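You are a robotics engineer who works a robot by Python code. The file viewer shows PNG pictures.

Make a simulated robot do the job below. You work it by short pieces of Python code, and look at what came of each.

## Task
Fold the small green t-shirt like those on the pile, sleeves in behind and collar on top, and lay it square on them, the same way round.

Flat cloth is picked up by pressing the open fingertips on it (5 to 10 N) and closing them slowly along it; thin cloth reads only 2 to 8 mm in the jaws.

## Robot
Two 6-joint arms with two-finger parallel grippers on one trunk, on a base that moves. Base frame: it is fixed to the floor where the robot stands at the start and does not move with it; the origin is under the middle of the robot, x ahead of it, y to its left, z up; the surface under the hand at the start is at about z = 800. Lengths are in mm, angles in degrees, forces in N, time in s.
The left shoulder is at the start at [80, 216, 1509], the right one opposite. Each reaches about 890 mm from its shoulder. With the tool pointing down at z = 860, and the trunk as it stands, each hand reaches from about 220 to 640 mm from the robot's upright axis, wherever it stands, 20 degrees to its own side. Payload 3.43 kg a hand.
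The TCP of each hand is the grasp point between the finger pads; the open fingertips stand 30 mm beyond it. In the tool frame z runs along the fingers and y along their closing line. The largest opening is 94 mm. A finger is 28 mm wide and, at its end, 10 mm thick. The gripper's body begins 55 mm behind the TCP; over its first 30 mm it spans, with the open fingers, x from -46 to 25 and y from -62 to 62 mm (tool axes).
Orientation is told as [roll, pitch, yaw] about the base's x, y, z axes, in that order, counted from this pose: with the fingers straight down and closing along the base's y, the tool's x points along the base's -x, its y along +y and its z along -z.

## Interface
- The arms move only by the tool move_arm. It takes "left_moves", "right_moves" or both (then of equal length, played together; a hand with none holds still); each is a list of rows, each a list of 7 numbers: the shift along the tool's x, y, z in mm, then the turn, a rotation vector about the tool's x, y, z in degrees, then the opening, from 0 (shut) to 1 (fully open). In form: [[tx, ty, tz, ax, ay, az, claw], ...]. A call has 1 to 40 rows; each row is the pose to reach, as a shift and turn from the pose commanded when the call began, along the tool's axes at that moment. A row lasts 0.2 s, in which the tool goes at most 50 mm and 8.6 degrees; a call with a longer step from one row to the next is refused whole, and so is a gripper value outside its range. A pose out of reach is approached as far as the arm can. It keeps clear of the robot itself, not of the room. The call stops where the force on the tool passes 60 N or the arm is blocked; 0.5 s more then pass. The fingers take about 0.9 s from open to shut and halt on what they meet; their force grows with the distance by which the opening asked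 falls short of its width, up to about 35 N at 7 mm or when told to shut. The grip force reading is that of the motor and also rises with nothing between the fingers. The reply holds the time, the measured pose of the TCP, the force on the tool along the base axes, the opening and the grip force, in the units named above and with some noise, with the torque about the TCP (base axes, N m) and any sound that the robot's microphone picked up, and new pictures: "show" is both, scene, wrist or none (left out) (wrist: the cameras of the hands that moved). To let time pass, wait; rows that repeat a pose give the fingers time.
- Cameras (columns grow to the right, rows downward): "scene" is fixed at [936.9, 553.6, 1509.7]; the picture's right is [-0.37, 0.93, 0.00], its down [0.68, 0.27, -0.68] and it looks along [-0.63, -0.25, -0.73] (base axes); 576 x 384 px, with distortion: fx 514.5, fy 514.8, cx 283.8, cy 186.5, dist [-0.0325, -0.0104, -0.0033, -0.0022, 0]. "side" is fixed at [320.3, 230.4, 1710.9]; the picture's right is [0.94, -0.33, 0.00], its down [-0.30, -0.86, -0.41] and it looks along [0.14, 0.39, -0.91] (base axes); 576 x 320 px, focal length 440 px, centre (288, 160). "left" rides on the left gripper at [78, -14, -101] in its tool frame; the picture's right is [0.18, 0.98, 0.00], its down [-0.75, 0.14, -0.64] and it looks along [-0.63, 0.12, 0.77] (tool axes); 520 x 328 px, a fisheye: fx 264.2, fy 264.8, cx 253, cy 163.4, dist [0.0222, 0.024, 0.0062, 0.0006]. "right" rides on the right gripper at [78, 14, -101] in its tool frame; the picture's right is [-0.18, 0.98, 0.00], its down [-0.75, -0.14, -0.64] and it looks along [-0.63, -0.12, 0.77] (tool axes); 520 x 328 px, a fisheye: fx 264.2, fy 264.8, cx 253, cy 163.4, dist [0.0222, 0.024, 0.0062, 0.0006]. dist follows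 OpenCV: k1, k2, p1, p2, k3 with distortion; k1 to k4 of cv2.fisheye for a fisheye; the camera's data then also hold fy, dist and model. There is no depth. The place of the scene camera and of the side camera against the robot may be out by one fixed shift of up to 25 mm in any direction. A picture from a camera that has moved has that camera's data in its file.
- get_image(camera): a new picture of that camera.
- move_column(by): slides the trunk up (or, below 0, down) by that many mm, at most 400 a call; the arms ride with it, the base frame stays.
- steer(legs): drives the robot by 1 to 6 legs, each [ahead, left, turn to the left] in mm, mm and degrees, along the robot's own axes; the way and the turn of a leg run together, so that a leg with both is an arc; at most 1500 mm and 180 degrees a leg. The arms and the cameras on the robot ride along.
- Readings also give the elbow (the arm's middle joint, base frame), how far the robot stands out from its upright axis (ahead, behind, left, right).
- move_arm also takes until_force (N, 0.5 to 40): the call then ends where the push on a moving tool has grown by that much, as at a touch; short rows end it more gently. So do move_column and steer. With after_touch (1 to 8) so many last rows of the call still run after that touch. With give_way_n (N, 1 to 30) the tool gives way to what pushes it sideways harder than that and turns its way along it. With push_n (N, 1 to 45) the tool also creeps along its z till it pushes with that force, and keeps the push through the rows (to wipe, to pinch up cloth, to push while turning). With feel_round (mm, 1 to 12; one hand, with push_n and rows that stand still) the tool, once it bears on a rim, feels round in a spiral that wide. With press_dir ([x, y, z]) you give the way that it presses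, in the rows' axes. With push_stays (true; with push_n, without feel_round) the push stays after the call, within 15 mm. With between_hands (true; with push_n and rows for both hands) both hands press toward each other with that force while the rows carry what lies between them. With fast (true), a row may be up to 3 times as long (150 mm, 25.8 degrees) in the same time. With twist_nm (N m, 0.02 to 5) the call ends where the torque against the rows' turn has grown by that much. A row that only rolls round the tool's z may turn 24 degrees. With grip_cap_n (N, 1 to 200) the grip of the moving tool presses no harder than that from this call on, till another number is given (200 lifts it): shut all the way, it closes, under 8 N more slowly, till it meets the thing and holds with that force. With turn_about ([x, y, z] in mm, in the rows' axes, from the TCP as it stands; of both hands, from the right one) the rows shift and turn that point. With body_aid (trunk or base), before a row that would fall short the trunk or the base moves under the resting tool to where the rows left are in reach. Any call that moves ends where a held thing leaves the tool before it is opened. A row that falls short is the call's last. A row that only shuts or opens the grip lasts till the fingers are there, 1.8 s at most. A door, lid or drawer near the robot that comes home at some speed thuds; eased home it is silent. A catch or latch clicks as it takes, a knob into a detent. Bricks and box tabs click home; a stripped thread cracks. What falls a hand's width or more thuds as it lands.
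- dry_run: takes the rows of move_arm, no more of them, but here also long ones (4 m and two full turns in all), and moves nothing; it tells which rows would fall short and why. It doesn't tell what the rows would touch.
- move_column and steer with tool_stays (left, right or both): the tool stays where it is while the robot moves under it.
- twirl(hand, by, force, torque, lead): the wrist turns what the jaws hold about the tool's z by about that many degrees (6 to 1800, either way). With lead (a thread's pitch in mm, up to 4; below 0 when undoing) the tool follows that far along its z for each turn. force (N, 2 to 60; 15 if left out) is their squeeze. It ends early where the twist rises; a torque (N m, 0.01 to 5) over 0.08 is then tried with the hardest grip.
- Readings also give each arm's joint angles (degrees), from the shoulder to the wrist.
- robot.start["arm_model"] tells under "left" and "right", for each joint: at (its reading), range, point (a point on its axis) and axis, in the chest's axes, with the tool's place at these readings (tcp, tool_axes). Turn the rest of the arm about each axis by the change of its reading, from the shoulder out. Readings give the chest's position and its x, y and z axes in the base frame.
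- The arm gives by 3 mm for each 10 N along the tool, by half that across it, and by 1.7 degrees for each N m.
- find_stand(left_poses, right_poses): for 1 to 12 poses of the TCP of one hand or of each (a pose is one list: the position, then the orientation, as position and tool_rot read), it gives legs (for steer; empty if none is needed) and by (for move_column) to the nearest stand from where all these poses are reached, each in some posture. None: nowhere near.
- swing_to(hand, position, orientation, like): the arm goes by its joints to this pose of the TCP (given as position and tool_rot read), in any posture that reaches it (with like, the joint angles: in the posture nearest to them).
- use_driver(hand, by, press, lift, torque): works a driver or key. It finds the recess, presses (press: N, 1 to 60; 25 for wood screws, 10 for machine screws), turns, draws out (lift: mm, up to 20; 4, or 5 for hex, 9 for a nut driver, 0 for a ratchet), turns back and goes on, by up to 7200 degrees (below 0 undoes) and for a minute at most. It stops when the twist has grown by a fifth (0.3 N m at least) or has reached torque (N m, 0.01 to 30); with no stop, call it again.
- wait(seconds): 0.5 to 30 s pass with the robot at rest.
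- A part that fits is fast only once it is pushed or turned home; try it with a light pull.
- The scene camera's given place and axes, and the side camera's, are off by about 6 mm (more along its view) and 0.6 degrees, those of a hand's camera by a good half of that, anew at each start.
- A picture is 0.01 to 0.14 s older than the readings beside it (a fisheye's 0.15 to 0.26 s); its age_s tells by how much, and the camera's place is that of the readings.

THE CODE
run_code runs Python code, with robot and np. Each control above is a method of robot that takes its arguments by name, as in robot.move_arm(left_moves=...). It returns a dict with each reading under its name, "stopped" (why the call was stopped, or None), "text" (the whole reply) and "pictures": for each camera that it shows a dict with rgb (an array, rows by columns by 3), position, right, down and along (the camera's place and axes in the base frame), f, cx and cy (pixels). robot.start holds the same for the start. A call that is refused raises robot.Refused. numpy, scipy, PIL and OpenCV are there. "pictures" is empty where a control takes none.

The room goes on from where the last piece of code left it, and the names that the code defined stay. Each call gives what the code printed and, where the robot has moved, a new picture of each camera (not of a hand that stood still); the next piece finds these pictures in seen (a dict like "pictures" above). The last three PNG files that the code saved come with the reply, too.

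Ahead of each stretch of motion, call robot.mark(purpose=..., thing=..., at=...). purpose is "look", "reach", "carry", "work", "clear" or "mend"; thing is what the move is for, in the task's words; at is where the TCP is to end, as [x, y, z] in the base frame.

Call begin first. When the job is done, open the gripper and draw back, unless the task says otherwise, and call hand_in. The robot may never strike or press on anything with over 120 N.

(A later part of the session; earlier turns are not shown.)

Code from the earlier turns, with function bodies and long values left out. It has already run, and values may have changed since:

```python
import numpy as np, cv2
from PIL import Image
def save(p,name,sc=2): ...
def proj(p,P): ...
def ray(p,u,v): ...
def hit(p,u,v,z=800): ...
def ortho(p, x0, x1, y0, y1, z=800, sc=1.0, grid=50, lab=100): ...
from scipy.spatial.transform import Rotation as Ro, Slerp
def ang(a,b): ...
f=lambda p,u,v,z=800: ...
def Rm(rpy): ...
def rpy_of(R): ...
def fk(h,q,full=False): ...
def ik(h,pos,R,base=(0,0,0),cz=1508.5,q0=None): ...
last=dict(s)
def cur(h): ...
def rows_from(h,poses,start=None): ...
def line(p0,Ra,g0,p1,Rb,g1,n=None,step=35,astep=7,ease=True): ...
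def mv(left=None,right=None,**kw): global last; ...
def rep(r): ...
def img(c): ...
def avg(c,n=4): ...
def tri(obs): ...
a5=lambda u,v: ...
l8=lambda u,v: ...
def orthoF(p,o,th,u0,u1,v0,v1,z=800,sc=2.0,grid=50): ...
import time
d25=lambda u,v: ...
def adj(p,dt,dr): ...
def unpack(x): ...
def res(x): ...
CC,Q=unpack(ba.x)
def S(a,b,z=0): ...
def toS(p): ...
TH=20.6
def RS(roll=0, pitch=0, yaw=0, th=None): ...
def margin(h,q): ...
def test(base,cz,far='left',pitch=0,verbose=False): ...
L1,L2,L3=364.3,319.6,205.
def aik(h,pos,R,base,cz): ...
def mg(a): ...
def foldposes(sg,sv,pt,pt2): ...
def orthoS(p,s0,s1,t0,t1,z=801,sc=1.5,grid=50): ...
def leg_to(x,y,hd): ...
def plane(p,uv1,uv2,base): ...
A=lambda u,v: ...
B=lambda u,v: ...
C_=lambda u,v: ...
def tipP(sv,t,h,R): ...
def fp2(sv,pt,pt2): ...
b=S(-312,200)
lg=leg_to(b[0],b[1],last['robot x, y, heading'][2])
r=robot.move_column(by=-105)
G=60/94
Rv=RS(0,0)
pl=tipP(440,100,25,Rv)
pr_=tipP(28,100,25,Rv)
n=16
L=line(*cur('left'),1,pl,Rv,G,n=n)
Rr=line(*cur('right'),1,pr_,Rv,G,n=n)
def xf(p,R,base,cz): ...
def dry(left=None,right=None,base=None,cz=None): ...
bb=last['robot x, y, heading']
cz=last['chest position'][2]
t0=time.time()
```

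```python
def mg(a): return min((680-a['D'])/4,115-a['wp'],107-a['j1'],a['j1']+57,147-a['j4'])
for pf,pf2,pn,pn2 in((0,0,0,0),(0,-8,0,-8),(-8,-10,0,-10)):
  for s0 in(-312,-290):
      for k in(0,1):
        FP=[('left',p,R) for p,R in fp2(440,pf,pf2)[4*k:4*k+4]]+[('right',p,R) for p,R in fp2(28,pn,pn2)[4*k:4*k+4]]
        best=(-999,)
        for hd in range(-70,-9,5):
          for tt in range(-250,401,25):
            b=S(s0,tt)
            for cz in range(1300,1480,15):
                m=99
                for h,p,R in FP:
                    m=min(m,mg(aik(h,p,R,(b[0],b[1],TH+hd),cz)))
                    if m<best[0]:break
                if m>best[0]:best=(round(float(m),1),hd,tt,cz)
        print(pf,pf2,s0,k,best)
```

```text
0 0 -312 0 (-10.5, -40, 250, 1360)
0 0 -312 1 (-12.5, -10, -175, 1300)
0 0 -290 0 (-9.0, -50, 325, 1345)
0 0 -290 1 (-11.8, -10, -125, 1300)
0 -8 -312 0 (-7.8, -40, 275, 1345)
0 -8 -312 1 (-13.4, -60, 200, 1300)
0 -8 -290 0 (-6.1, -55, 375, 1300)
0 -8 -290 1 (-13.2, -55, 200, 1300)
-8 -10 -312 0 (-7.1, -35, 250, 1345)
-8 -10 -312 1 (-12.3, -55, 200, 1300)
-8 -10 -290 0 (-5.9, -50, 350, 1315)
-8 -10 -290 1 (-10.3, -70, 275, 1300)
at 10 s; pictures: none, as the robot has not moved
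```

```python
def mgv(h,Wc,Z,bx,by,hd,cz):
    # vectorised margin; Wc,Z:(n,3) wrist centres/tool axes in shirt frame; bx..: (m,) arrays -> (m,n)
    sg=1 if h=='left' else -1;a=np.radians(hd)[:,None];c,sn=np.cos(a),np.sin(a)
    dx=Wc[None,:,0]-(bx[:,None]+80*c-sg*215.6*sn);dy=Wc[None,:,1]-(by[:,None]+80*sn+sg*215.6*c);dz=Wc[None,:,2]-cz[:,None]
    r=np.hypot(dx,dy);D=np.hypot(r,dz);az=np.arctan2(dy,dx);j1=sg*((np.degrees(az-a)+180)%360-180)
    e=np.arccos(np.clip((D*D-L1*L1-L2*L2)/(2*L1*L2),-1,1));j2=np.arctan2(r,-dz)-np.arctan2(L2*np.sin(e),L1+L2*np.cos(e))
    fz=-np.cos(j2+e);fr=np.sin(j2+e);wp=np.degrees(np.arccos(np.clip(fr*(np.cos(az)*Z[None,:,0]+np.sin(az)*Z[None,:,1])+fz*Z[None,:,2],-1,1)))
    return np.minimum.reduce([(680-D)/4,115-wp,107-j1,j1+57,147-np.degrees(e)])
def opts(sv,t,h,rolls,pitches):
    o=[(ro,p) for ro in rolls for p in pitches];Z=np.array([RS(ro,p,0,th=0)[:,2] for ro,p in o])
    return np.array([sv,t,800+h])-235*Z,Z,o
def search(keys,s0s,hds=range(-70,71,5),tts=range(-400,401,20),czs=range(1290,1500,15),top=1):
    g=np.array(np.meshgrid(s0s,tts,hds,czs,indexing='ij'),float).reshape(4,-1);tot=np.full(g.shape[1],99.);ms=[]
    for h,(Wc,Z,o) in keys:
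        m=mgv(h,Wc,Z,*g);ms.append(m);tot=np.minimum(tot,m.max(1))
    i=tot.argmax()
    return round(tot[i],1),g[:,i],[(k[1][2][m[i].argmax()],round(float(m[i].max()),1)) for k,m in zip(keys,ms)]
def foldkeys(sg,far,tp,tl,sf=435,sn=32,pp=(0,),rel=(0,),pl=(0,-5,-10),rl=range(-30,31,10)):
    near='right' if far=='left' else 'left';K=[]
    for h,sv in((far,sf),(near,sn)):
        K+=[(h,opts(sv,tp,0,[0],pp)),(h,opts(sv,tl,185,rl,pl)),(h,opts(sv,tp+sg*15,10,[-sg*x for x in rel],pp))]
    return K
for s0 in(-312,-285):
 for pp,pl in(((0,),(0,-5,-10)),((0,-10),(0,-10,-20))):
  for rel in((0,),(20,)):
    for sg,tp,tl in((1,100,-80),(-1,-70,100)):
        print(s0,pp,rel,sg,search(foldkeys(sg,'left',tp,tl,pp=pp,rel=rel,pl=pl),[s0],hds=range(-70,1,5)))
```

```text
-312 (0,) (0,) 1 (np.float64(6.3), array([-312.,  340.,  -55., 1290.]), [((0, 0), 6.3), ((-30, -10), 15.8), ((0, 0), 8.9), ((0, 0), 8.1), ((-30, -10), 6.6), ((0, 0), 6.3)])
-312 (0,) (0,) -1 (np.float64(2.1), array([-312.,  200.,  -60., 1320.]), [((0, 0), 2.8), ((-30, -10), 8.3), ((0, 0), 2.1), ((0, 0), 7.7), ((30, -10), 2.1), ((0, 0), 9.4)])
-312 (0,) (20,) 1 (np.float64(1.4), array([-312.,  380.,  -55., 1290.]), [((0, 0), 1.5), ((-30, -10), 9.8), ((-20, 0), 11.6), ((0, 0), 12.8), ((-30, -10), 9.3), ((-20, 0), 1.4)])
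-312 (0,) (20,) -1 (np.float64(-2.2), array([-312.,  140.,  -55., 1290.]), [((0, 0), 9.5), ((-30, -10), 2.9), ((20, 0), -2.2), ((0, 0), 4.5), ((30, -5), -2.0), ((20, 0), 10.1)])
-312 (0, -10) (0,) 1 (np.float64(10.4), array([-312.,  340.,  -50., 1290.]), [((0, -10), 10.5), ((-30, -20), 18.0), ((0, -10), 13.3), ((0, -10), 12.5), ((-30, -20), 11.7), ((0, -10), 10.4)])
-312 (0, -10) (0,) -1 (np.float64(6.7), array([-312.,  180.,  -50., 1305.]), [((0, -10), 7.7), ((-30, -20), 15.1), ((0, -10), 6.8), ((0, -10), 13.9), ((30, -20), 6.7), ((0, -10), 15.9)])
-312 (0, -10) (20,) 1 (np.float64(5.1), array([-312.,  380.,  -50., 1290.]), [((0, -10), 5.3), ((-30, -20), 11.6), ((-20, -10), 16.0), ((0, -10), 17.9), ((-30, -20), 14.2), ((-20, 0), 5.1)])
-312 (0, -10) (20,) -1 (np.float64(0.8), array([-312.,  140.,  -50., 1290.]), [((0, -10), 14.1), ((-30, -20), 11.0), ((20, -10), 0.9), ((0, -10), 8.4), ((30, -10), 0.8), ((20, -10), 15.8)])
-285 (0,) (0,) 1 (np.float64(7.7), array([-285.,  380.,  -60., 1290.]), [((0, 0), 10.0), ((-30, -10), 18.8), ((0, 0), 12.8), ((0, 0), 9.5), ((-30, -10), 9.4), ((0, 0), 7.7)])
-285 (0,) (0,) -1 (np.float64(3.8), array([-285.,  160.,  -50., 1335.]), [((0, 0), 4.6), ((-30, -10), 8.8), ((0, 0), 3.9), ((0, 0), 11.0), ((30, -10), 3.8), ((0, 0), 13.0)])
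-285 (0,) (20,) 1 (np.float64(4.0), array([-285.,  400.,  -55., 1290.]), [((0, 0), 4.0), ((-30, -10), 11.6), ((-20, 0), 15.1), ((0, 0), 11.1), ((-30, -10), 8.9), ((-20, 0), 4.0)])
-285 (0,) (20,) -1 (np.float64(-0.6), array([-285.,  180.,  -60., 1305.]), [((0, 0), 12.0), ((-30, -10), 3.1), ((20, 0), -0.6), ((0, 0), 5.9), ((30, -10), -0.5), ((20, 0), 10.8)])
-285 (0, -10) (0,) 1 (np.float64(12.6), array([-285.,  380.,  -55., 1290.]), [((0, -10), 13.9), ((-30, -20), 20.7), ((0, -10), 17.0), ((0, -10), 14.6), ((-30, -20), 14.3), ((0, -10), 12.6)])
-285 (0, -10) (0,) -1 (np.float64(7.4), array([-285.,  240.,  -60., 1335.]), [((0, -10), 8.3), ((-30, -20), 17.9), ((0, -10), 7.4), ((0, -10), 14.4), ((30, -20), 7.7), ((0, -10), 16.3)])
-285 (0, -10) (20,) 1 (np.float64(7.4), array([-285.,  400.,  -50., 1290.]), [((0, -10), 7.4), ((-30, -20), 13.0), ((-20, -10), 19.0), ((0, -10), 17.8), ((-30, -20), 13.9), ((-20, -10), 7.7)])
-285 (0, -10) (20,) -1 (np.float64(3.3), array([-285.,  180.,  -55., 1290.]), [((0, -10), 17.9), ((-30, -20), 9.5), ((20, -10), 3.7), ((0, -10), 10.5), ((30, -20), 3.3), ((20, -10), 13.6)])
at 10 s; pictures: none, as the robot has not moved
```

```python
bS=toS(list(last['robot x, y, heading'][:2])+[0]);hd0=last['robot x, y, heading'][2]-TH;print(bS,hd0)
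for pp in((0,),(0,-5),(0,-10)):
  for tl,tr in((70,-120),(60,-130)):
    K=[]
    for h,sv in(('left',435),('right',32)):
        K+=[(h,opts(sv,-100,0,[0],pp)),(h,opts(sv,tl,185,range(-30,31,10),(0,-5,-10,-15))),(h,opts(sv,tr,10,[0],(0,-5,-10,-15))),(h,opts(sv,tr-25,45,[0,-10],(0,-5,-10,-15)))]
    print(pp,tl,tr,search(K,[bS[0]],hds=[hd0],tts=[bS[1]],czs=range(1230,1400,10)))
```

```text
[-313.85165668  201.70962568    0.        ] -59.7
(0,) 70 -120 (np.float64(0.7), array([-313.85165668,  201.70962568,  -59.7       , 1290.        ]), [((0, 0), 1.5), ((-30, -15), 9.8), ((0, -15), 10.4), ((-10, -15), 15.4), ((0, 0), 11.4), ((30, -15), 0.7), ((0, -15), 15.8), ((0, -15), 18.7)])
(0,) 60 -130 (np.float64(0.5), array([-313.85165668,  201.70962568,  -59.7       , 1300.        ]), [((0, 0), 0.5), ((-30, -15), 11.7), ((0, -15), 8.0), ((-10, -15), 13.1), ((0, 0), 11.4), ((30, -15), 1.5), ((0, -15), 17.0), ((0, -15), 19.8)])
(0, -5) 70 -120 (np.float64(3.2), array([-313.85165668,  201.70962568,  -59.7       , 1310.        ]), [((0, -5), 3.3), ((-30, -15), 12.4), ((0, -15), 8.3), ((-10, -15), 13.6), ((0, -5), 12.0), ((30, -15), 3.2), ((0, -15), 15.8), ((0, -15), 18.7)])
(0, -5) 60 -130 (np.float64(2.7), array([-313.85165668,  201.70962568,  -59.7       , 1310.        ]), [((0, -5), 3.3), ((-30, -15), 13.0), ((0, -15), 6.9), ((-10, -15), 12.2), ((0, -5), 12.0), ((30, -15), 2.7), ((0, -15), 17.0), ((0, -15), 19.8)])
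(0, -10) 70 -120 (np.float64(4.6), array([-313.85165668,  201.70962568,  -59.7       , 1330.        ]), [((0, -10), 4.6), ((-30, -15), 15.0), ((0, -15), 6.2), ((-10, -15), 11.6), ((0, -10), 12.7), ((30, -15), 5.8), ((0, -15), 15.8), ((0, -15), 18.7)])
(0, -10) 60 -130 (np.float64(4.6), array([-313.85165668,  201.70962568,  -59.7       , 1330.        ]), [((0, -10), 4.6), ((-30, -15), 15.6), ((0, -15), 4.8), ((-10, -15), 10.2), ((0, -10), 12.7), ((30, -15), 5.3), ((0, -15), 17.0), ((0, -15), 19.8)])
at 10 s; pictures: none, as the robot has not moved
```

```python
def tp(sv,t,h,ro,pi,g,yaw=0):
    R=RS(ro,pi,yaw);return (tipP(sv,t,h,R),R,g)
def seg(a,b,n,ease=.5):
    a=np.array(a,float);b=np.array(b,float);o=[]
    for i in range(1,n+1):
        x=i/n;x=(1-ease)*x+ease*(3*x*x-2*x**3);o.append(a+(b-a)*x)
    return o
SF,SN=436,30
kL=[(SF,-100,0,0,-6,0),(SF,62,185,-15,-14,0),(SF,-125,10,0,-12,0),(SF,-150,45,-5,-14,0)]
kR=[(SN,-100,0,0,-6,0),(SN,62,185,30,-14,0),(SN,-125,10,0,-12,0),(SN,-150,45,0,-14,0)]
def dense(k,n=6): return [tp(*k[0])]+[tp(*x) for a,b in zip(k[:-1],k[1:]) for x in seg(a,b,n,0)]
bb=last['robot x, y, heading']
for h,k in(('left',kL),('right',kR)): print([round(float(mg(aik(h,p,R,bb,1310))),1) for p,R,g in dense(k)])
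txt=dry(dense(kL),dense(kR),bb,1310);print(txt)
hl=tp(SF,-100,93+18,0,-6,G);hr=tp(SN,-100,93+18,0,-6,G)
L=line(*cur('left'),1,*hl,n=13);Rr=line(*cur('right'),1,*hr,n=13)
t2=dry(L,Rr);print(t2)
if 'every row' in txt and 'every row' in t2:
    robot.mark(purpose='reach',thing='small green t-shirt, right fold line',at=[float(x) for x in tp(SF,-100,0,0,-6,G)[0]])
    mv(L,Rr)
    r=robot.move_column(by=-93);last.update(r);rep(r)
```

```text
[3.9, 12.6, 20.7, 20.0, 15.5, 11.3, 7.4, 12.0, 16.7, 21.7, 22.4, 14.3, 5.6, 6.3, 7.0, 7.7, 8.3, 8.9, 9.5]
[12.2, 11.6, 11.0, 8.4, 5.4, 3.2, 2.0, 3.6, 6.1, 9.7, 13.5, 14.7, 16.0, 16.5, 17.0, 17.6, 18.1, 18.7, 19.2]
right hand would fall short: row 6, 7, 8 (row 6: joint 5 at its end (1 is at the shoulder); short by 40.0 mm and 5.0 degrees; another posture of the arm reaches the last pose; with body_aid the robot looks for a place from which the rows are in reach)
every row is in reach
at 10 s; pictures: scene, side
```

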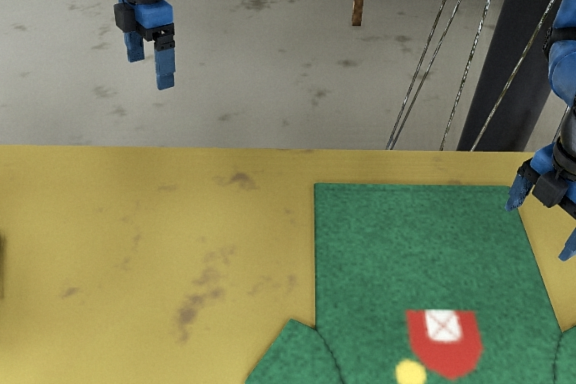

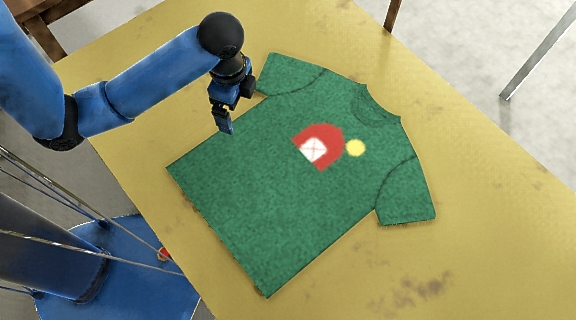

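```python
for p,R,g in dense(kR)[3:9]:
    q,e=ik('right',p,R,bb,1310);a=aik('right',p,R,bb,1310);print(q.round(),round(e,1),round(a['wp'],1),round(a['j1'],1))
for ro,pi in((30,-20),(30,-25),(25,-20),(20,-20),(35,-20)):
    k=[kR[0],(SN,62,185,ro,pi,0)]+kR[2:]
    a=aik('right',*tp(*k[1])[:2],bb,1310)
    print(ro,pi,round(a['wp'],1),round(a['j1'],1),dry(dense(kL),dense(k),bb,1310)[:150])
```

```text
[ -47.   22.    0.   98.   18. -113.   -6.] 0.0 106.6 -46.7
[ -48.   23.    0.  102.   24. -115.   -2.] 3.0 109.6 -47.5
[ -49.   23.    0.  104.   31. -115.    3.] 11.1 111.8 -48.4
[ -50.   24.    0.  107.   37. -115.    7.] 14.9 113.0 -49.5
[ -48.   23.    0.  105.   31. -115.    2.] 9.5 111.4 -47.8
[ -46.   22.    0.  103.   25. -115.   -3.] 0.0 108.9 -46.3
30 -20 108.7 -49.0 every row is in reach
30 -25 104.7 -48.6 every row is in reach
25 -20 109.5 -51.3 every row is in reach
20 -20 110.2 -53.9 right hand would fall short: row 7 (row 7: joint 5 at its end (1 is at the shoulder); short by 21.0 mm and 2.0 degrees; another posture of the arm rea
35 -20 108.0 -46.9 every row is in reach
at 10 s; pictures: scene, side
```

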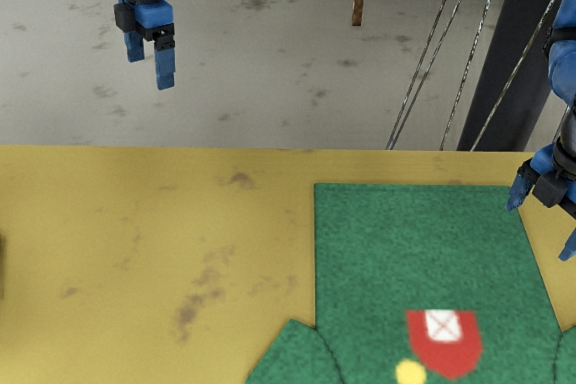

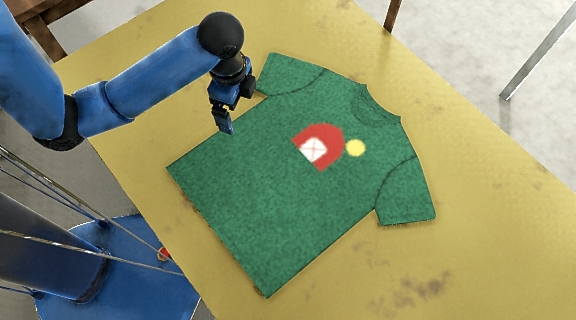

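```python
OFF=np.radians(6.65)
def aik(h,pos,R,base,cz):
    sg=1 if h=='left' else -1;a=np.radians(base[2]);c,sn=np.cos(a),np.sin(a)
    sh=np.array([base[0]+80*c-sg*215.6*sn,base[1]+80*sn+sg*215.6*c,cz])
    w=np.array(pos)-L3*R[:,2];d=w-sh;r=np.hypot(d[0],d[1]);D=np.linalg.norm(d)
    az=np.arctan2(d[1],d[0]);j1=sg*((np.degrees(az)-base[2]+180)%360-180)
    e=np.arccos(np.clip((D*D-L1*L1-L2*L2)/(2*L1*L2),-1,1))
    j2=np.arctan2(r,-d[2])-np.arctan2(L2*np.sin(e),L1+L2*np.cos(e))
    er=np.array([np.cos(az),np.sin(az),0]);el=sh+L1*(np.sin(j2)*er-np.array([0,0,np.cos(j2)]))
    fa=np.sin(j2+e+OFF)*er-np.array([0,0,np.cos(j2+e+OFF)]);wp=np.degrees(np.arccos(fa@R[:,2]))
    return dict(j1=j1,j2=np.degrees(j2),j4=np.degrees(e+OFF),wp=wp,D=D,el=el,w=w,sh=sh)
def mgv(h,Wc,Z,bx,by,hd,cz):
    sg=1 if h=='left' else -1;a=np.radians(hd)[:,None];c,sn=np.cos(a),np.sin(a)
    dx=Wc[None,:,0]-(bx[:,None]+80*c-sg*215.6*sn);dy=Wc[None,:,1]-(by[:,None]+80*sn+sg*215.6*c);dz=Wc[None,:,2]-cz[:,None]
    r=np.hypot(dx,dy);D=np.hypot(r,dz);az=np.arctan2(dy,dx);j1=sg*((np.degrees(az-a)+180)%360-180)
    e=np.arccos(np.clip((D*D-L1*L1-L2*L2)/(2*L1*L2),-1,1));j2=np.arctan2(r,-dz)-np.arctan2(L2*np.sin(e),L1+L2*np.cos(e));e=e+OFF
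    fz=-np.cos(j2+e);fr=np.sin(j2+e);wp=np.degrees(np.arccos(np.clip(fr*(np.cos(az)*Z[None,:,0]+np.sin(az)*Z[None,:,1])+fz*Z[None,:,2],-1,1)))
    return np.minimum.reduce([(680-D)/4,115-wp,107-j1,j1+57,147-np.degrees(e)])
kL=[(SF,-100,0,0,-7,0),(SF,62,185,-10,-20,0),(SF,-125,10,0,-12,0),(SF,-150,45,-5,-14,0)]
kR=[(SN,-100,0,0,-7,0),(SN,62,185,27,-20,0),(SN,-125,10,0,-12,0),(SN,-150,45,0,-14,0)]
CZ=1322
for h,k in(('left',kL),('right',kR)): print([round(float(mg(aik(h,p,R,bb,CZ))),1) for p,R,g in dense(k)])
txt=dry(dense(kL),dense(kR),bb,CZ);print(txt)
dz=last['chest position'][2]-CZ
hl=tp(SF,-100,dz+20,0,-7,G);hr=tp(SN,-100,dz+20,0,-7,G)
L=line(*cur('left'),1,*hl,n=13);Rr=line(*cur('right'),1,*hr,n=13)
t2=dry(L,Rr);print(t2)
if 'every row' in txt and 'every row' in t2:
    robot.mark(purpose='reach',thing='small green t-shirt, right fold line',at=[float(x) for x in tp(SF,-100,0,0,-7,G)[0]])
    mv(L,Rr)
    r=robot.move_column(by=-float(dz));last.update(r);rep(r)
```

```text
[3.3, 12.3, 20.9, 16.5, 12.5, 8.9, 5.5, 9.4, 13.6, 18.0, 21.9, 13.4, 4.4, 5.1, 5.8, 6.5, 7.1, 7.8, 8.4]
[12.3, 11.6, 9.7, 6.6, 4.2, 2.7, 1.9, 3.0, 4.9, 7.7, 11.3, 14.7, 16.0, 16.5, 17.0, 17.6, 18.1, 17.6, 17.0]
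every row is in reach
every row is in reach
t 14.1 stopped None
  left [696.3, 564.7, 930.8] [-0.1, -7.0, 20.6] F [-1.3, -0.2, -3.8] w 60.1 g 0.0 q [24.9, 44.5, 0.0, 45.7, -3.9, -84.3, 34.9]
  right [317.4, 422.1, 929.8] [0.1, -7.0, 20.7] F [-1.2, 0.1, -0.1] w 60.1 g 0.0 q [-44.6, 20.4, 0.0, 86.6, 1.9, -100.3, -14.6]
  base [-107.7, 584.8, -39.1] chest [-105.3, 584.5, 1403.0]
  > left joints allow a turn about the tool's z of: [200.0, -130.0]
  > right joints allow a turn about the tool's z of: [180.0, -150.0]
t 15.6 stopped None
  left [696.0, 564.5, 850.2] [-0.1, -7.0, 20.6] F [-1.5, -0.4, 0.4] w 60.1 g 0.1 q [24.9, 44.5, 0.0, 45.6, -3.9, -84.3, 34.9]
  right [317.1, 422.9, 849.9] [0.1, -7.0, 20.7] F [-1.3, -0.4, 0.6] w 60.1 g 0.0 q [-44.7, 20.4, 0.0, 86.7, 1.9, -100.3, -14.5]
  base [-107.7, 584.8, -39.1] chest [-105.5, 584.7, 1322.5]
at 16 s; pictures: scene, right, left, side
```

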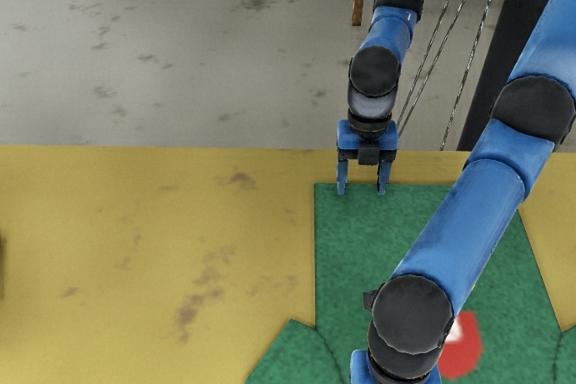

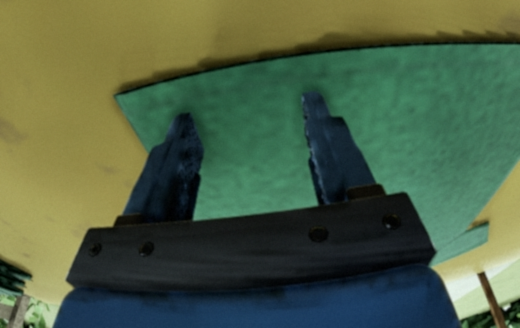

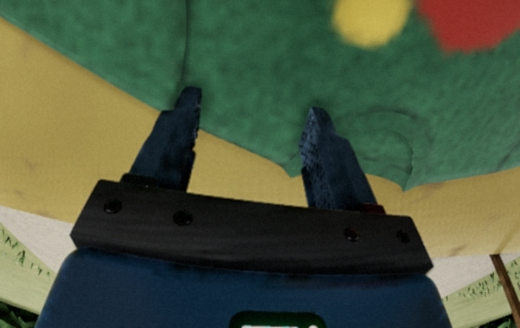

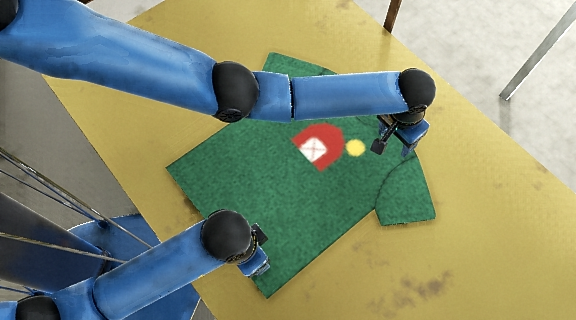

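```python
pl_=avg('left');pr2=avg('right')
a=orthoS(pl_,340,560,-300,100,z=803,sc=2.5);b=orthoS(pr2,-60,160,-300,100,z=803,sc=2.5)
Image.fromarray(np.vstack([a,b])).save('o.png')
save(pr2,'r.png',2)
```

```text
at 16 s; pictures: o.png, r.png
```

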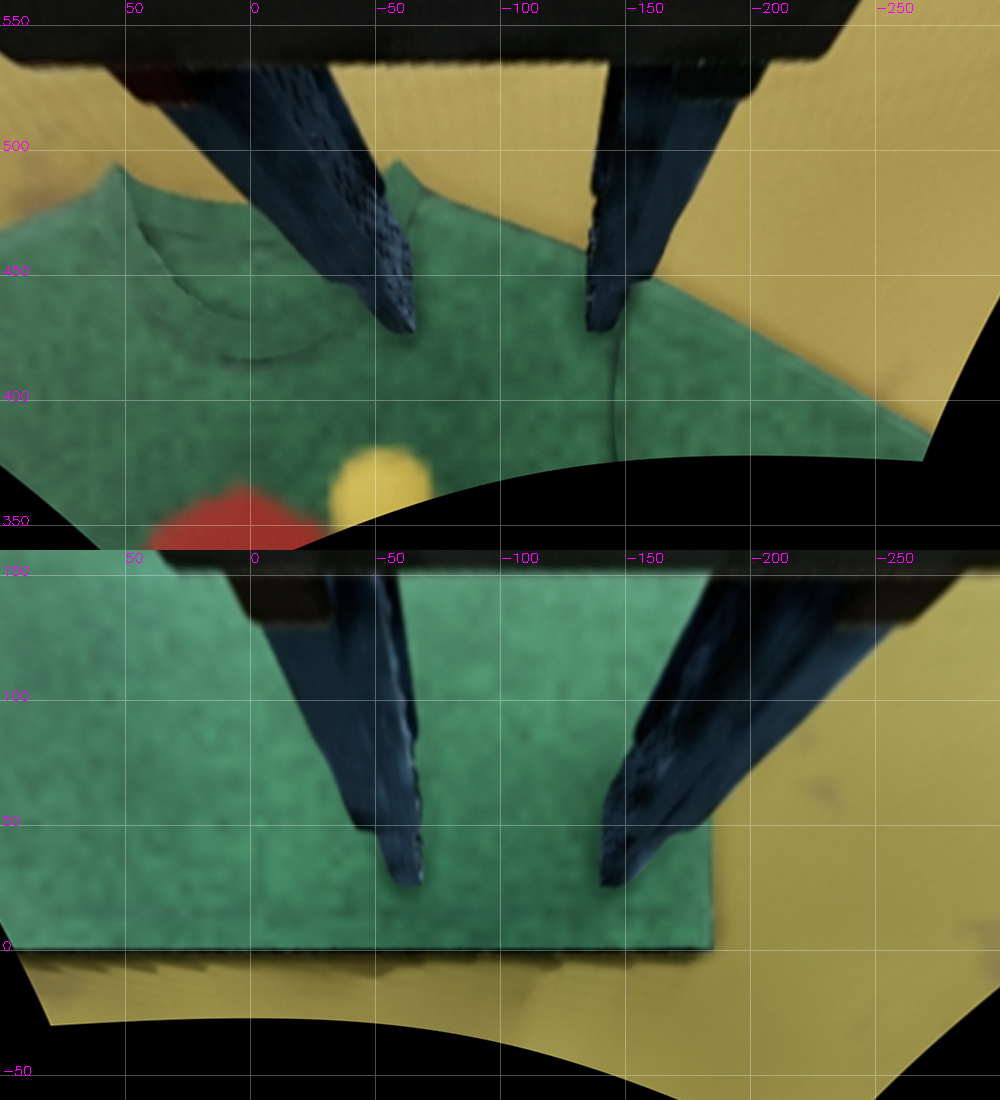

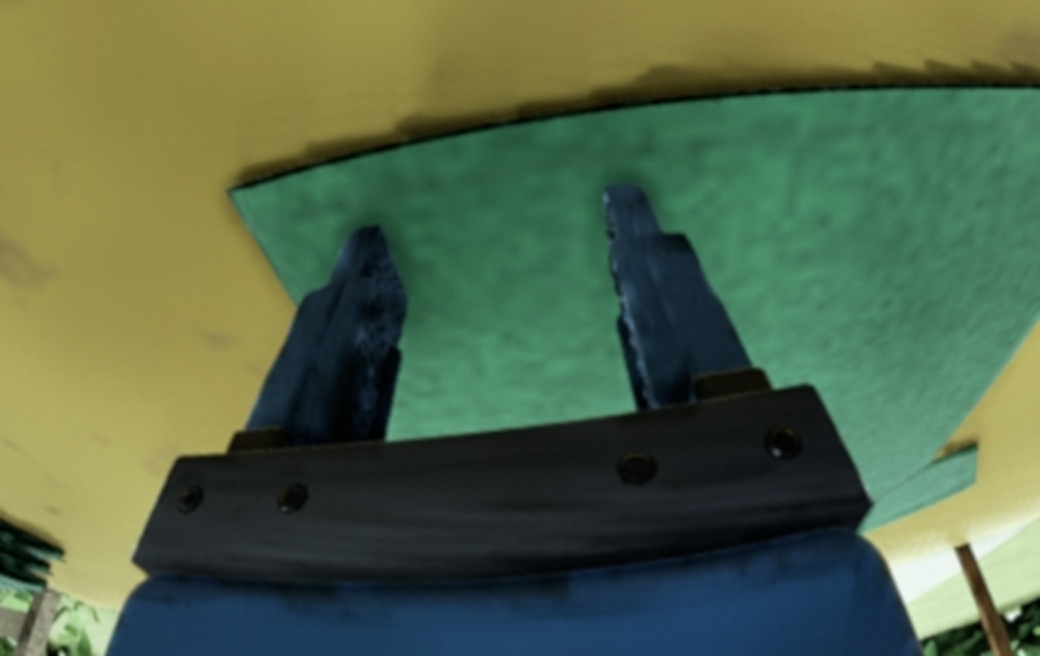

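```python
def tipS(h):
    p,R=cur(h);x=toS(p+30*R[:,2]);x[2]-=800;return x
robot.mark(purpose='reach',thing='small green t-shirt, right fold line',at=[float(x) for x in tp(SF,-104,2,0,-7,G)[0]])
L=[tp(SF,-103,14,0,-7,G)]+[tp(SF,-104,10,0,-7,G)]*7
Rr=[tp(SN,-103,14,0,-7,G)]+[tp(SN,-104,10,0,-7,G)]*7
mv(L,Rr,push_n=7)
print(tipS('left'),tipS('right'))
```

```text
t 17.4 stopped None
  left [699.5, 561.4, 833.5] [-0.1, -7.1, 20.6] F [-4.8, 0.1, 5.3] w 60.1 g 0.7 q [24.7, 47.2, 0.0, 37.3, -4.1, -78.7, 35.5]
  right [318.5, 418.1, 833.3] [0.0, -6.9, 20.7] F [-2.7, -1.4, 10.1] w 60.1 g 0.0 q [-44.1, 20.3, 0.0, 83.6, 1.9, -97.4, -15.2]
  base [-107.8, 584.8, -39.1] chest [-107.3, 584.8, 1322.5]
  > left joints allow a turn about the tool's z of: [200.0, -130.0]
  > right joints allow a turn about the tool's z of: [180.0, -150.0]
[ 437.21054465 -104.2531059     3.73008721] [  30.04901433 -104.28011913    3.51727974]
at 17 s; pictures: scene, right, left, side
```

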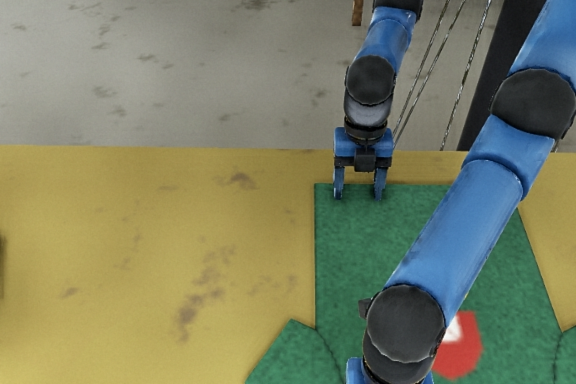

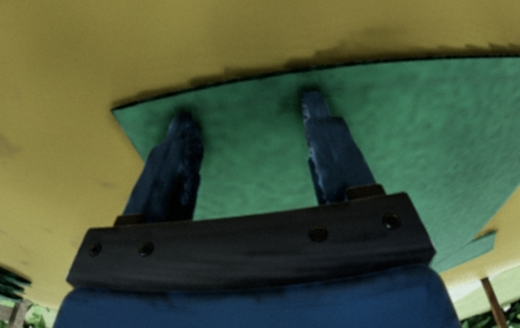

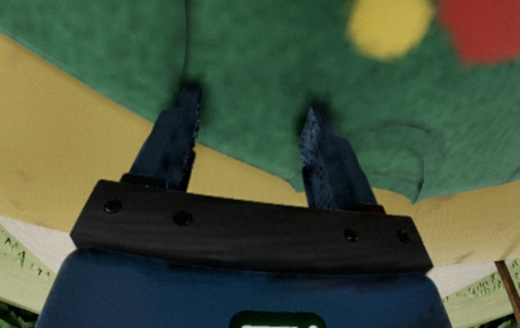

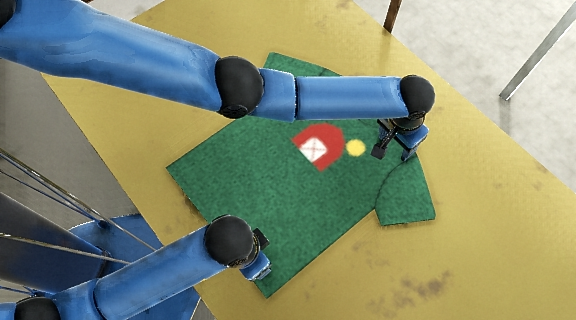

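```python
def pinch(g0,n=9,push=7):
    rows=[[0,0,0,0,0,0,float(g0*(1-(i+1)/n))] for i in range(n)]+[[0,0,0,0,0,0,0]]*2
    r=robot.move_arm(left_moves=rows,right_moves=rows,push_n=push);last.update(r);rep(r);print(tipS('left'),tipS('right'))
robot.mark(purpose='work',thing='small green t-shirt, pinch right fold line',at=[float(x) for x in cur('left')[0]])
pinch(G)
```

```text
t 26.9 stopped None
  left [700.3, 561.5, 833.3] [0.1, -6.9, 20.3] F [-2.7, 2.6, 9.7] w 7.6 g 5.2 q [24.7, 48.1, 0.0, 35.4, -4.0, -78.0, 35.2]
  right [318.5, 418.7, 833.5] [-0.3, -7.3, 20.5] F [0.0, 0.4, 6.7] w 4.0 g 34.7 q [-44.3, 20.2, 0.0, 83.8, 1.6, -97.0, -14.9]
  base [-107.7, 584.8, -39.1] chest [-108.2, 585.0, 1322.5]
  > left joints allow a turn about the tool's z of: [200.0, -130.0]
  > right joints allow a turn about the tool's z of: [180.0, -150.0]
[ 437.89086221 -104.35512522    3.5173251 ] [  30.46762569 -103.88850543    3.74357462]
at 27 s; pictures: scene, right, left, side
```

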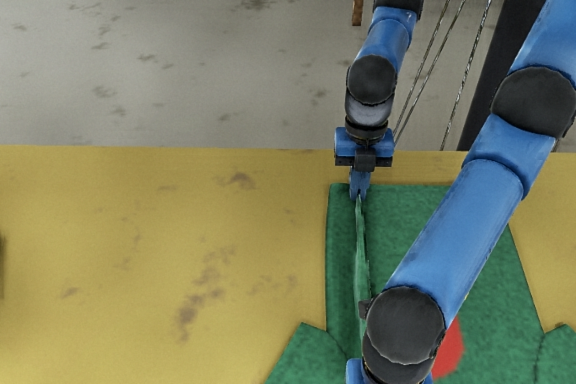

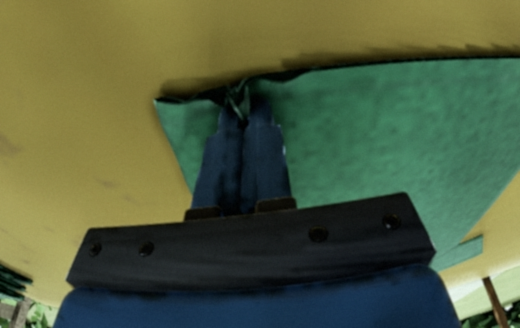

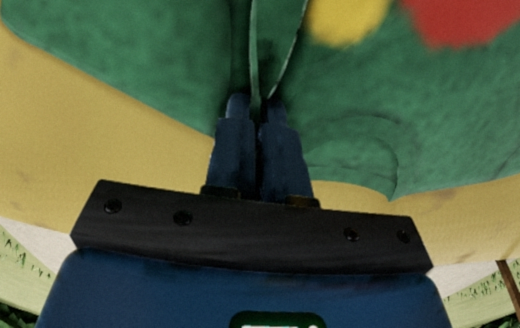

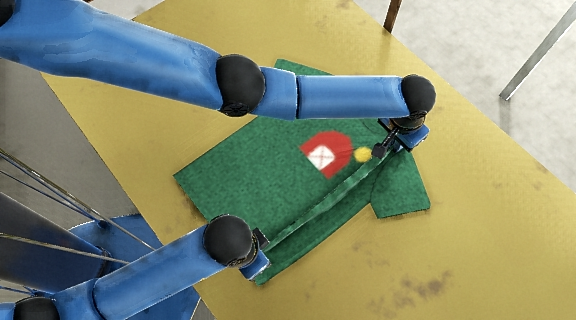

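```python
def views(hand=True,so=True):
    global V
    V={c:avg(c,3) for c in('left','right','side','scene')}
    V['side']=adj(V['side'],*CC['side']);V['scene']=adj(V['scene'],*CC['scene'])
    return V
views()
save(V['left']['rgb'][0:200,130:400],'a.png',4);save(V['right']['rgb'][20:220,120:390],'b.png',4);save(V['side']['rgb'][40:310,150:460],'c.png',4)
r=robot.get_image(camera='left');print(r['text'])
```

```text
taken
at 27 s; pictures: a.png, b.png, c.png
```

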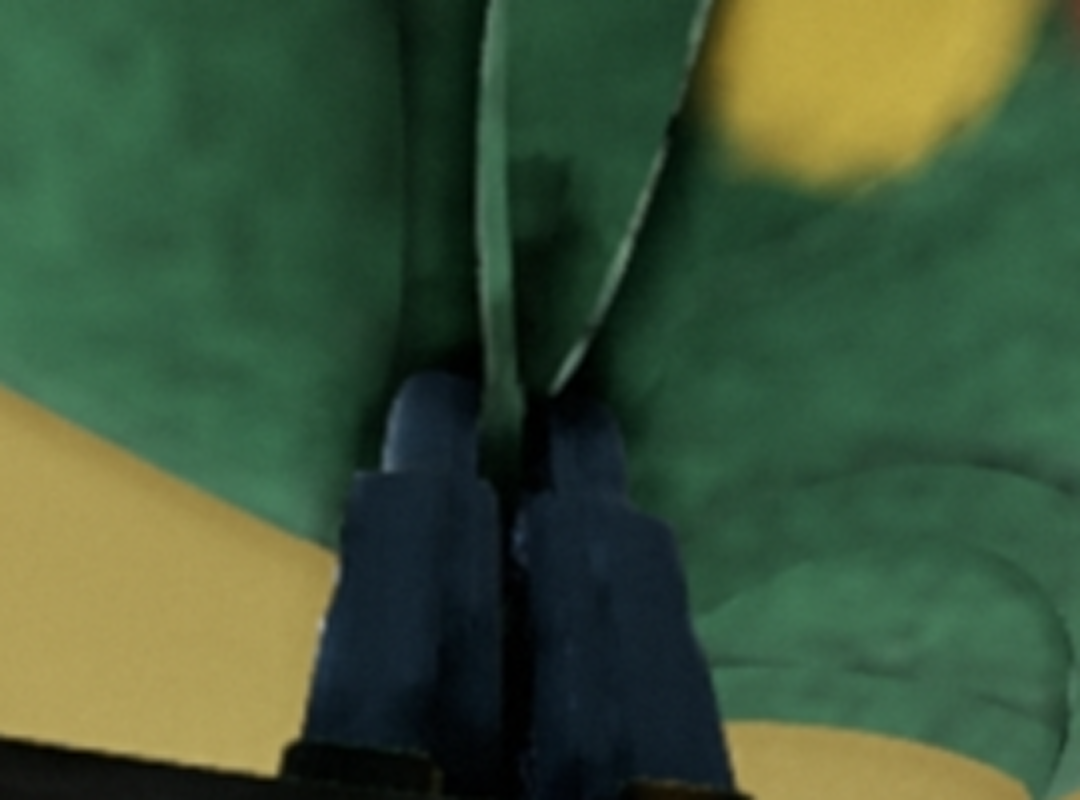

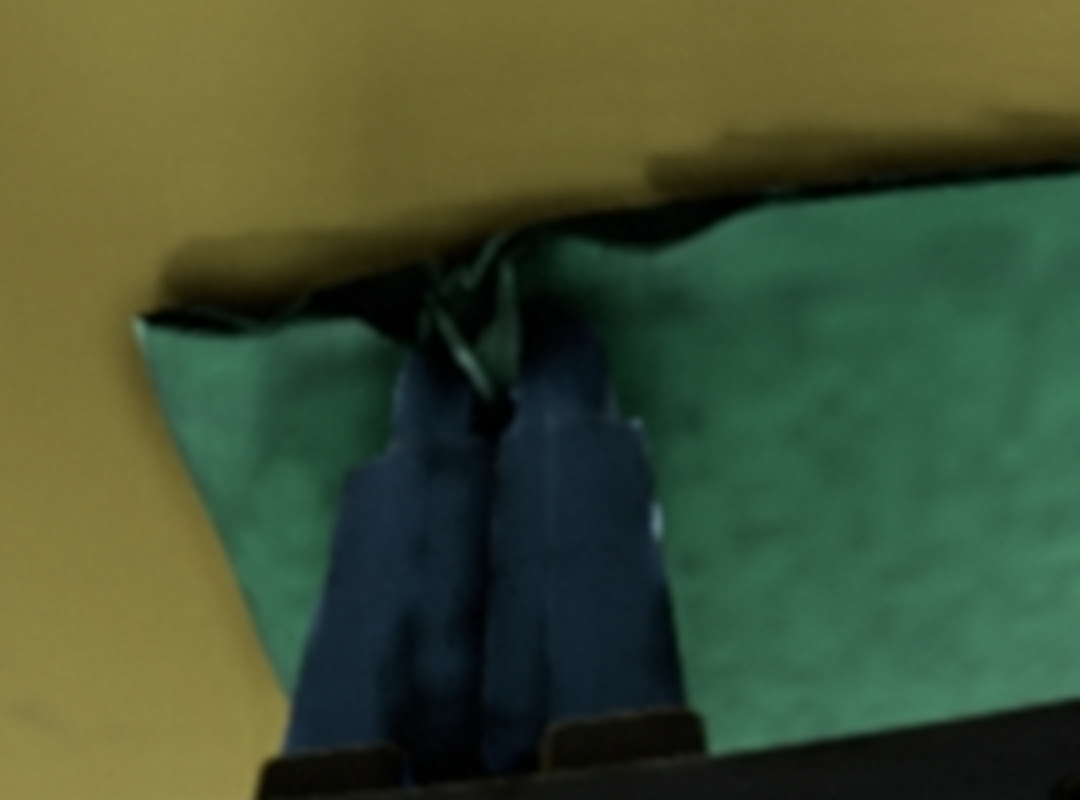

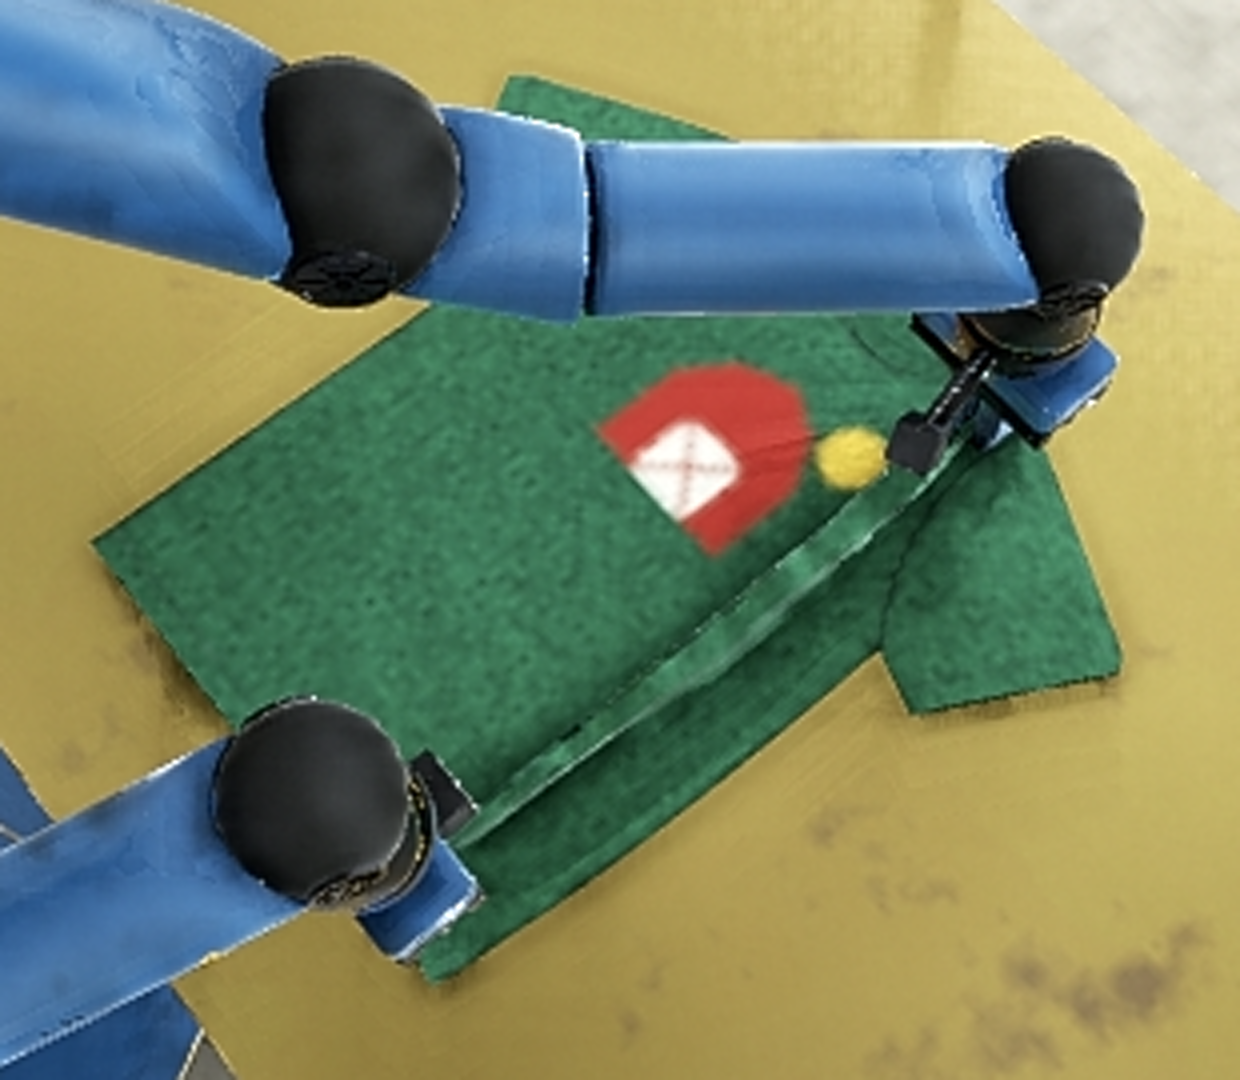

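```python
kL0=(SF+1.5,-104,4,0,-7,0);kR0=(SN,-104,4,0,-7,0)
kL1=(SF+1.5,62,188,-10,-20,0);kR1=(SN,62,188,27,-20,0)
def bow(ks,amt):
    n=len(ks);o=[]
    for i,k in enumerate(ks):
        k=np.array(k);x=(i+1)/n;k[2]+=amt*np.sin(np.pi*x**.6);o.append(k)
    return o
L=[tp(*k) for k in bow(seg(kL0,kL1,13,.7),8)];Rr=[tp(*k) for k in bow(seg(kR0,kR1,13,.7),8)]
t2=dry(L,Rr);print(t2)
if 'every row' in t2:
    robot.mark(purpose='work',thing='small green t-shirt, fold right side in behind',at=[float(x) for x in L[-1][0]])
    mv(L,Rr);print(tipS('left'),tipS('right'))
```

```text
every row is in reach
t 29.8 stopped None
  left [632.3, 719.9, 1009.1] [-10.0, -20.1, 20.9] F [-2.5, -0.6, -3.2] w 5.0 g 34.7 q [42.3, 27.4, 0.0, 103.8, 3.9, -109.1, 17.8]
  right [261.0, 558.7, 1010.7] [27.3, -19.8, 20.3] F [-0.7, 0.4, -0.8] w 4.0 g 35.3 q [-50.2, 20.7, 0.0, 111.5, 33.1, -113.2, 4.5]
  base [-107.7, 584.8, -39.1] chest [-105.3, 584.9, 1322.4]
  > left joints allow a turn about the tool's z of: [190.0, -150.0]
  > right joints allow a turn about the tool's z of: [160.0, -170.0]
[436.5465057   62.65223681 181.35518099] [ 31.19259811  61.26647199 185.61751405]
at 30 s; pictures: scene, right, left, side
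```

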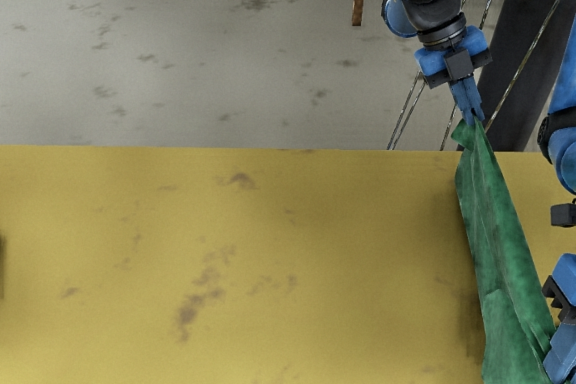

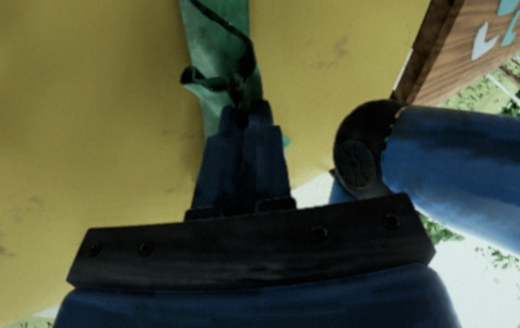

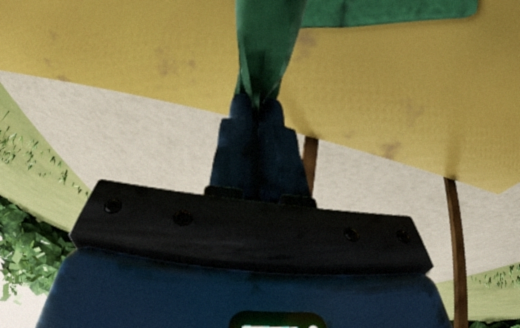

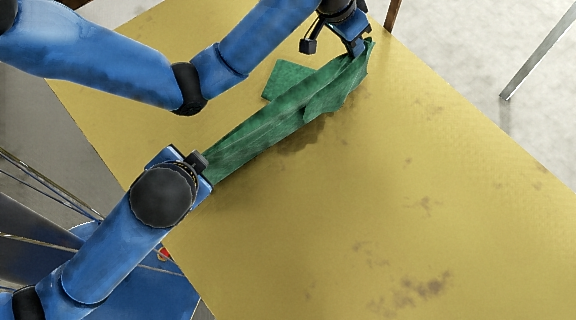

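```python
views()
save(V['side']['rgb'][10:230,170:410],'a.png',5);save(V['scene']['rgb'][80:384,400:576],'b.png',4);save(V['right']['rgb'][0:170,130:360],'c.png',4)
for h in(0,50,100,150):print(h,[proj(V['side'],S(s_,62,800+h)).round() for s_ in(0,280,380,470)],[proj(V['scene'],S(s_,62,800+h)).round() for s_ in(0,280,380)])
```

```text
0 [array([196., 207.]), array([296., 134.]), array([329., 111.]), array([356.,  91.])] [array([445., 185.]), array([478., 323.]), array([493., 388.])]
50 [array([192., 199.]), array([297., 124.]), array([331.,  99.]), array([360.,  79.])] [array([452., 166.]), array([488., 306.]), array([505., 374.])]
100 [array([187., 191.]), array([297., 112.]), array([333.,  87.]), array([363.,  65.])] [array([458., 146.]), array([498., 287.]), array([518., 358.])]
150 [array([181., 181.]), array([298.,  99.]), array([335.,  73.]), array([367.,  51.])] [array([466., 124.]), array([510., 267.]), array([532., 339.])]
at 31 s; pictures: a.png, b.png, c.png
```

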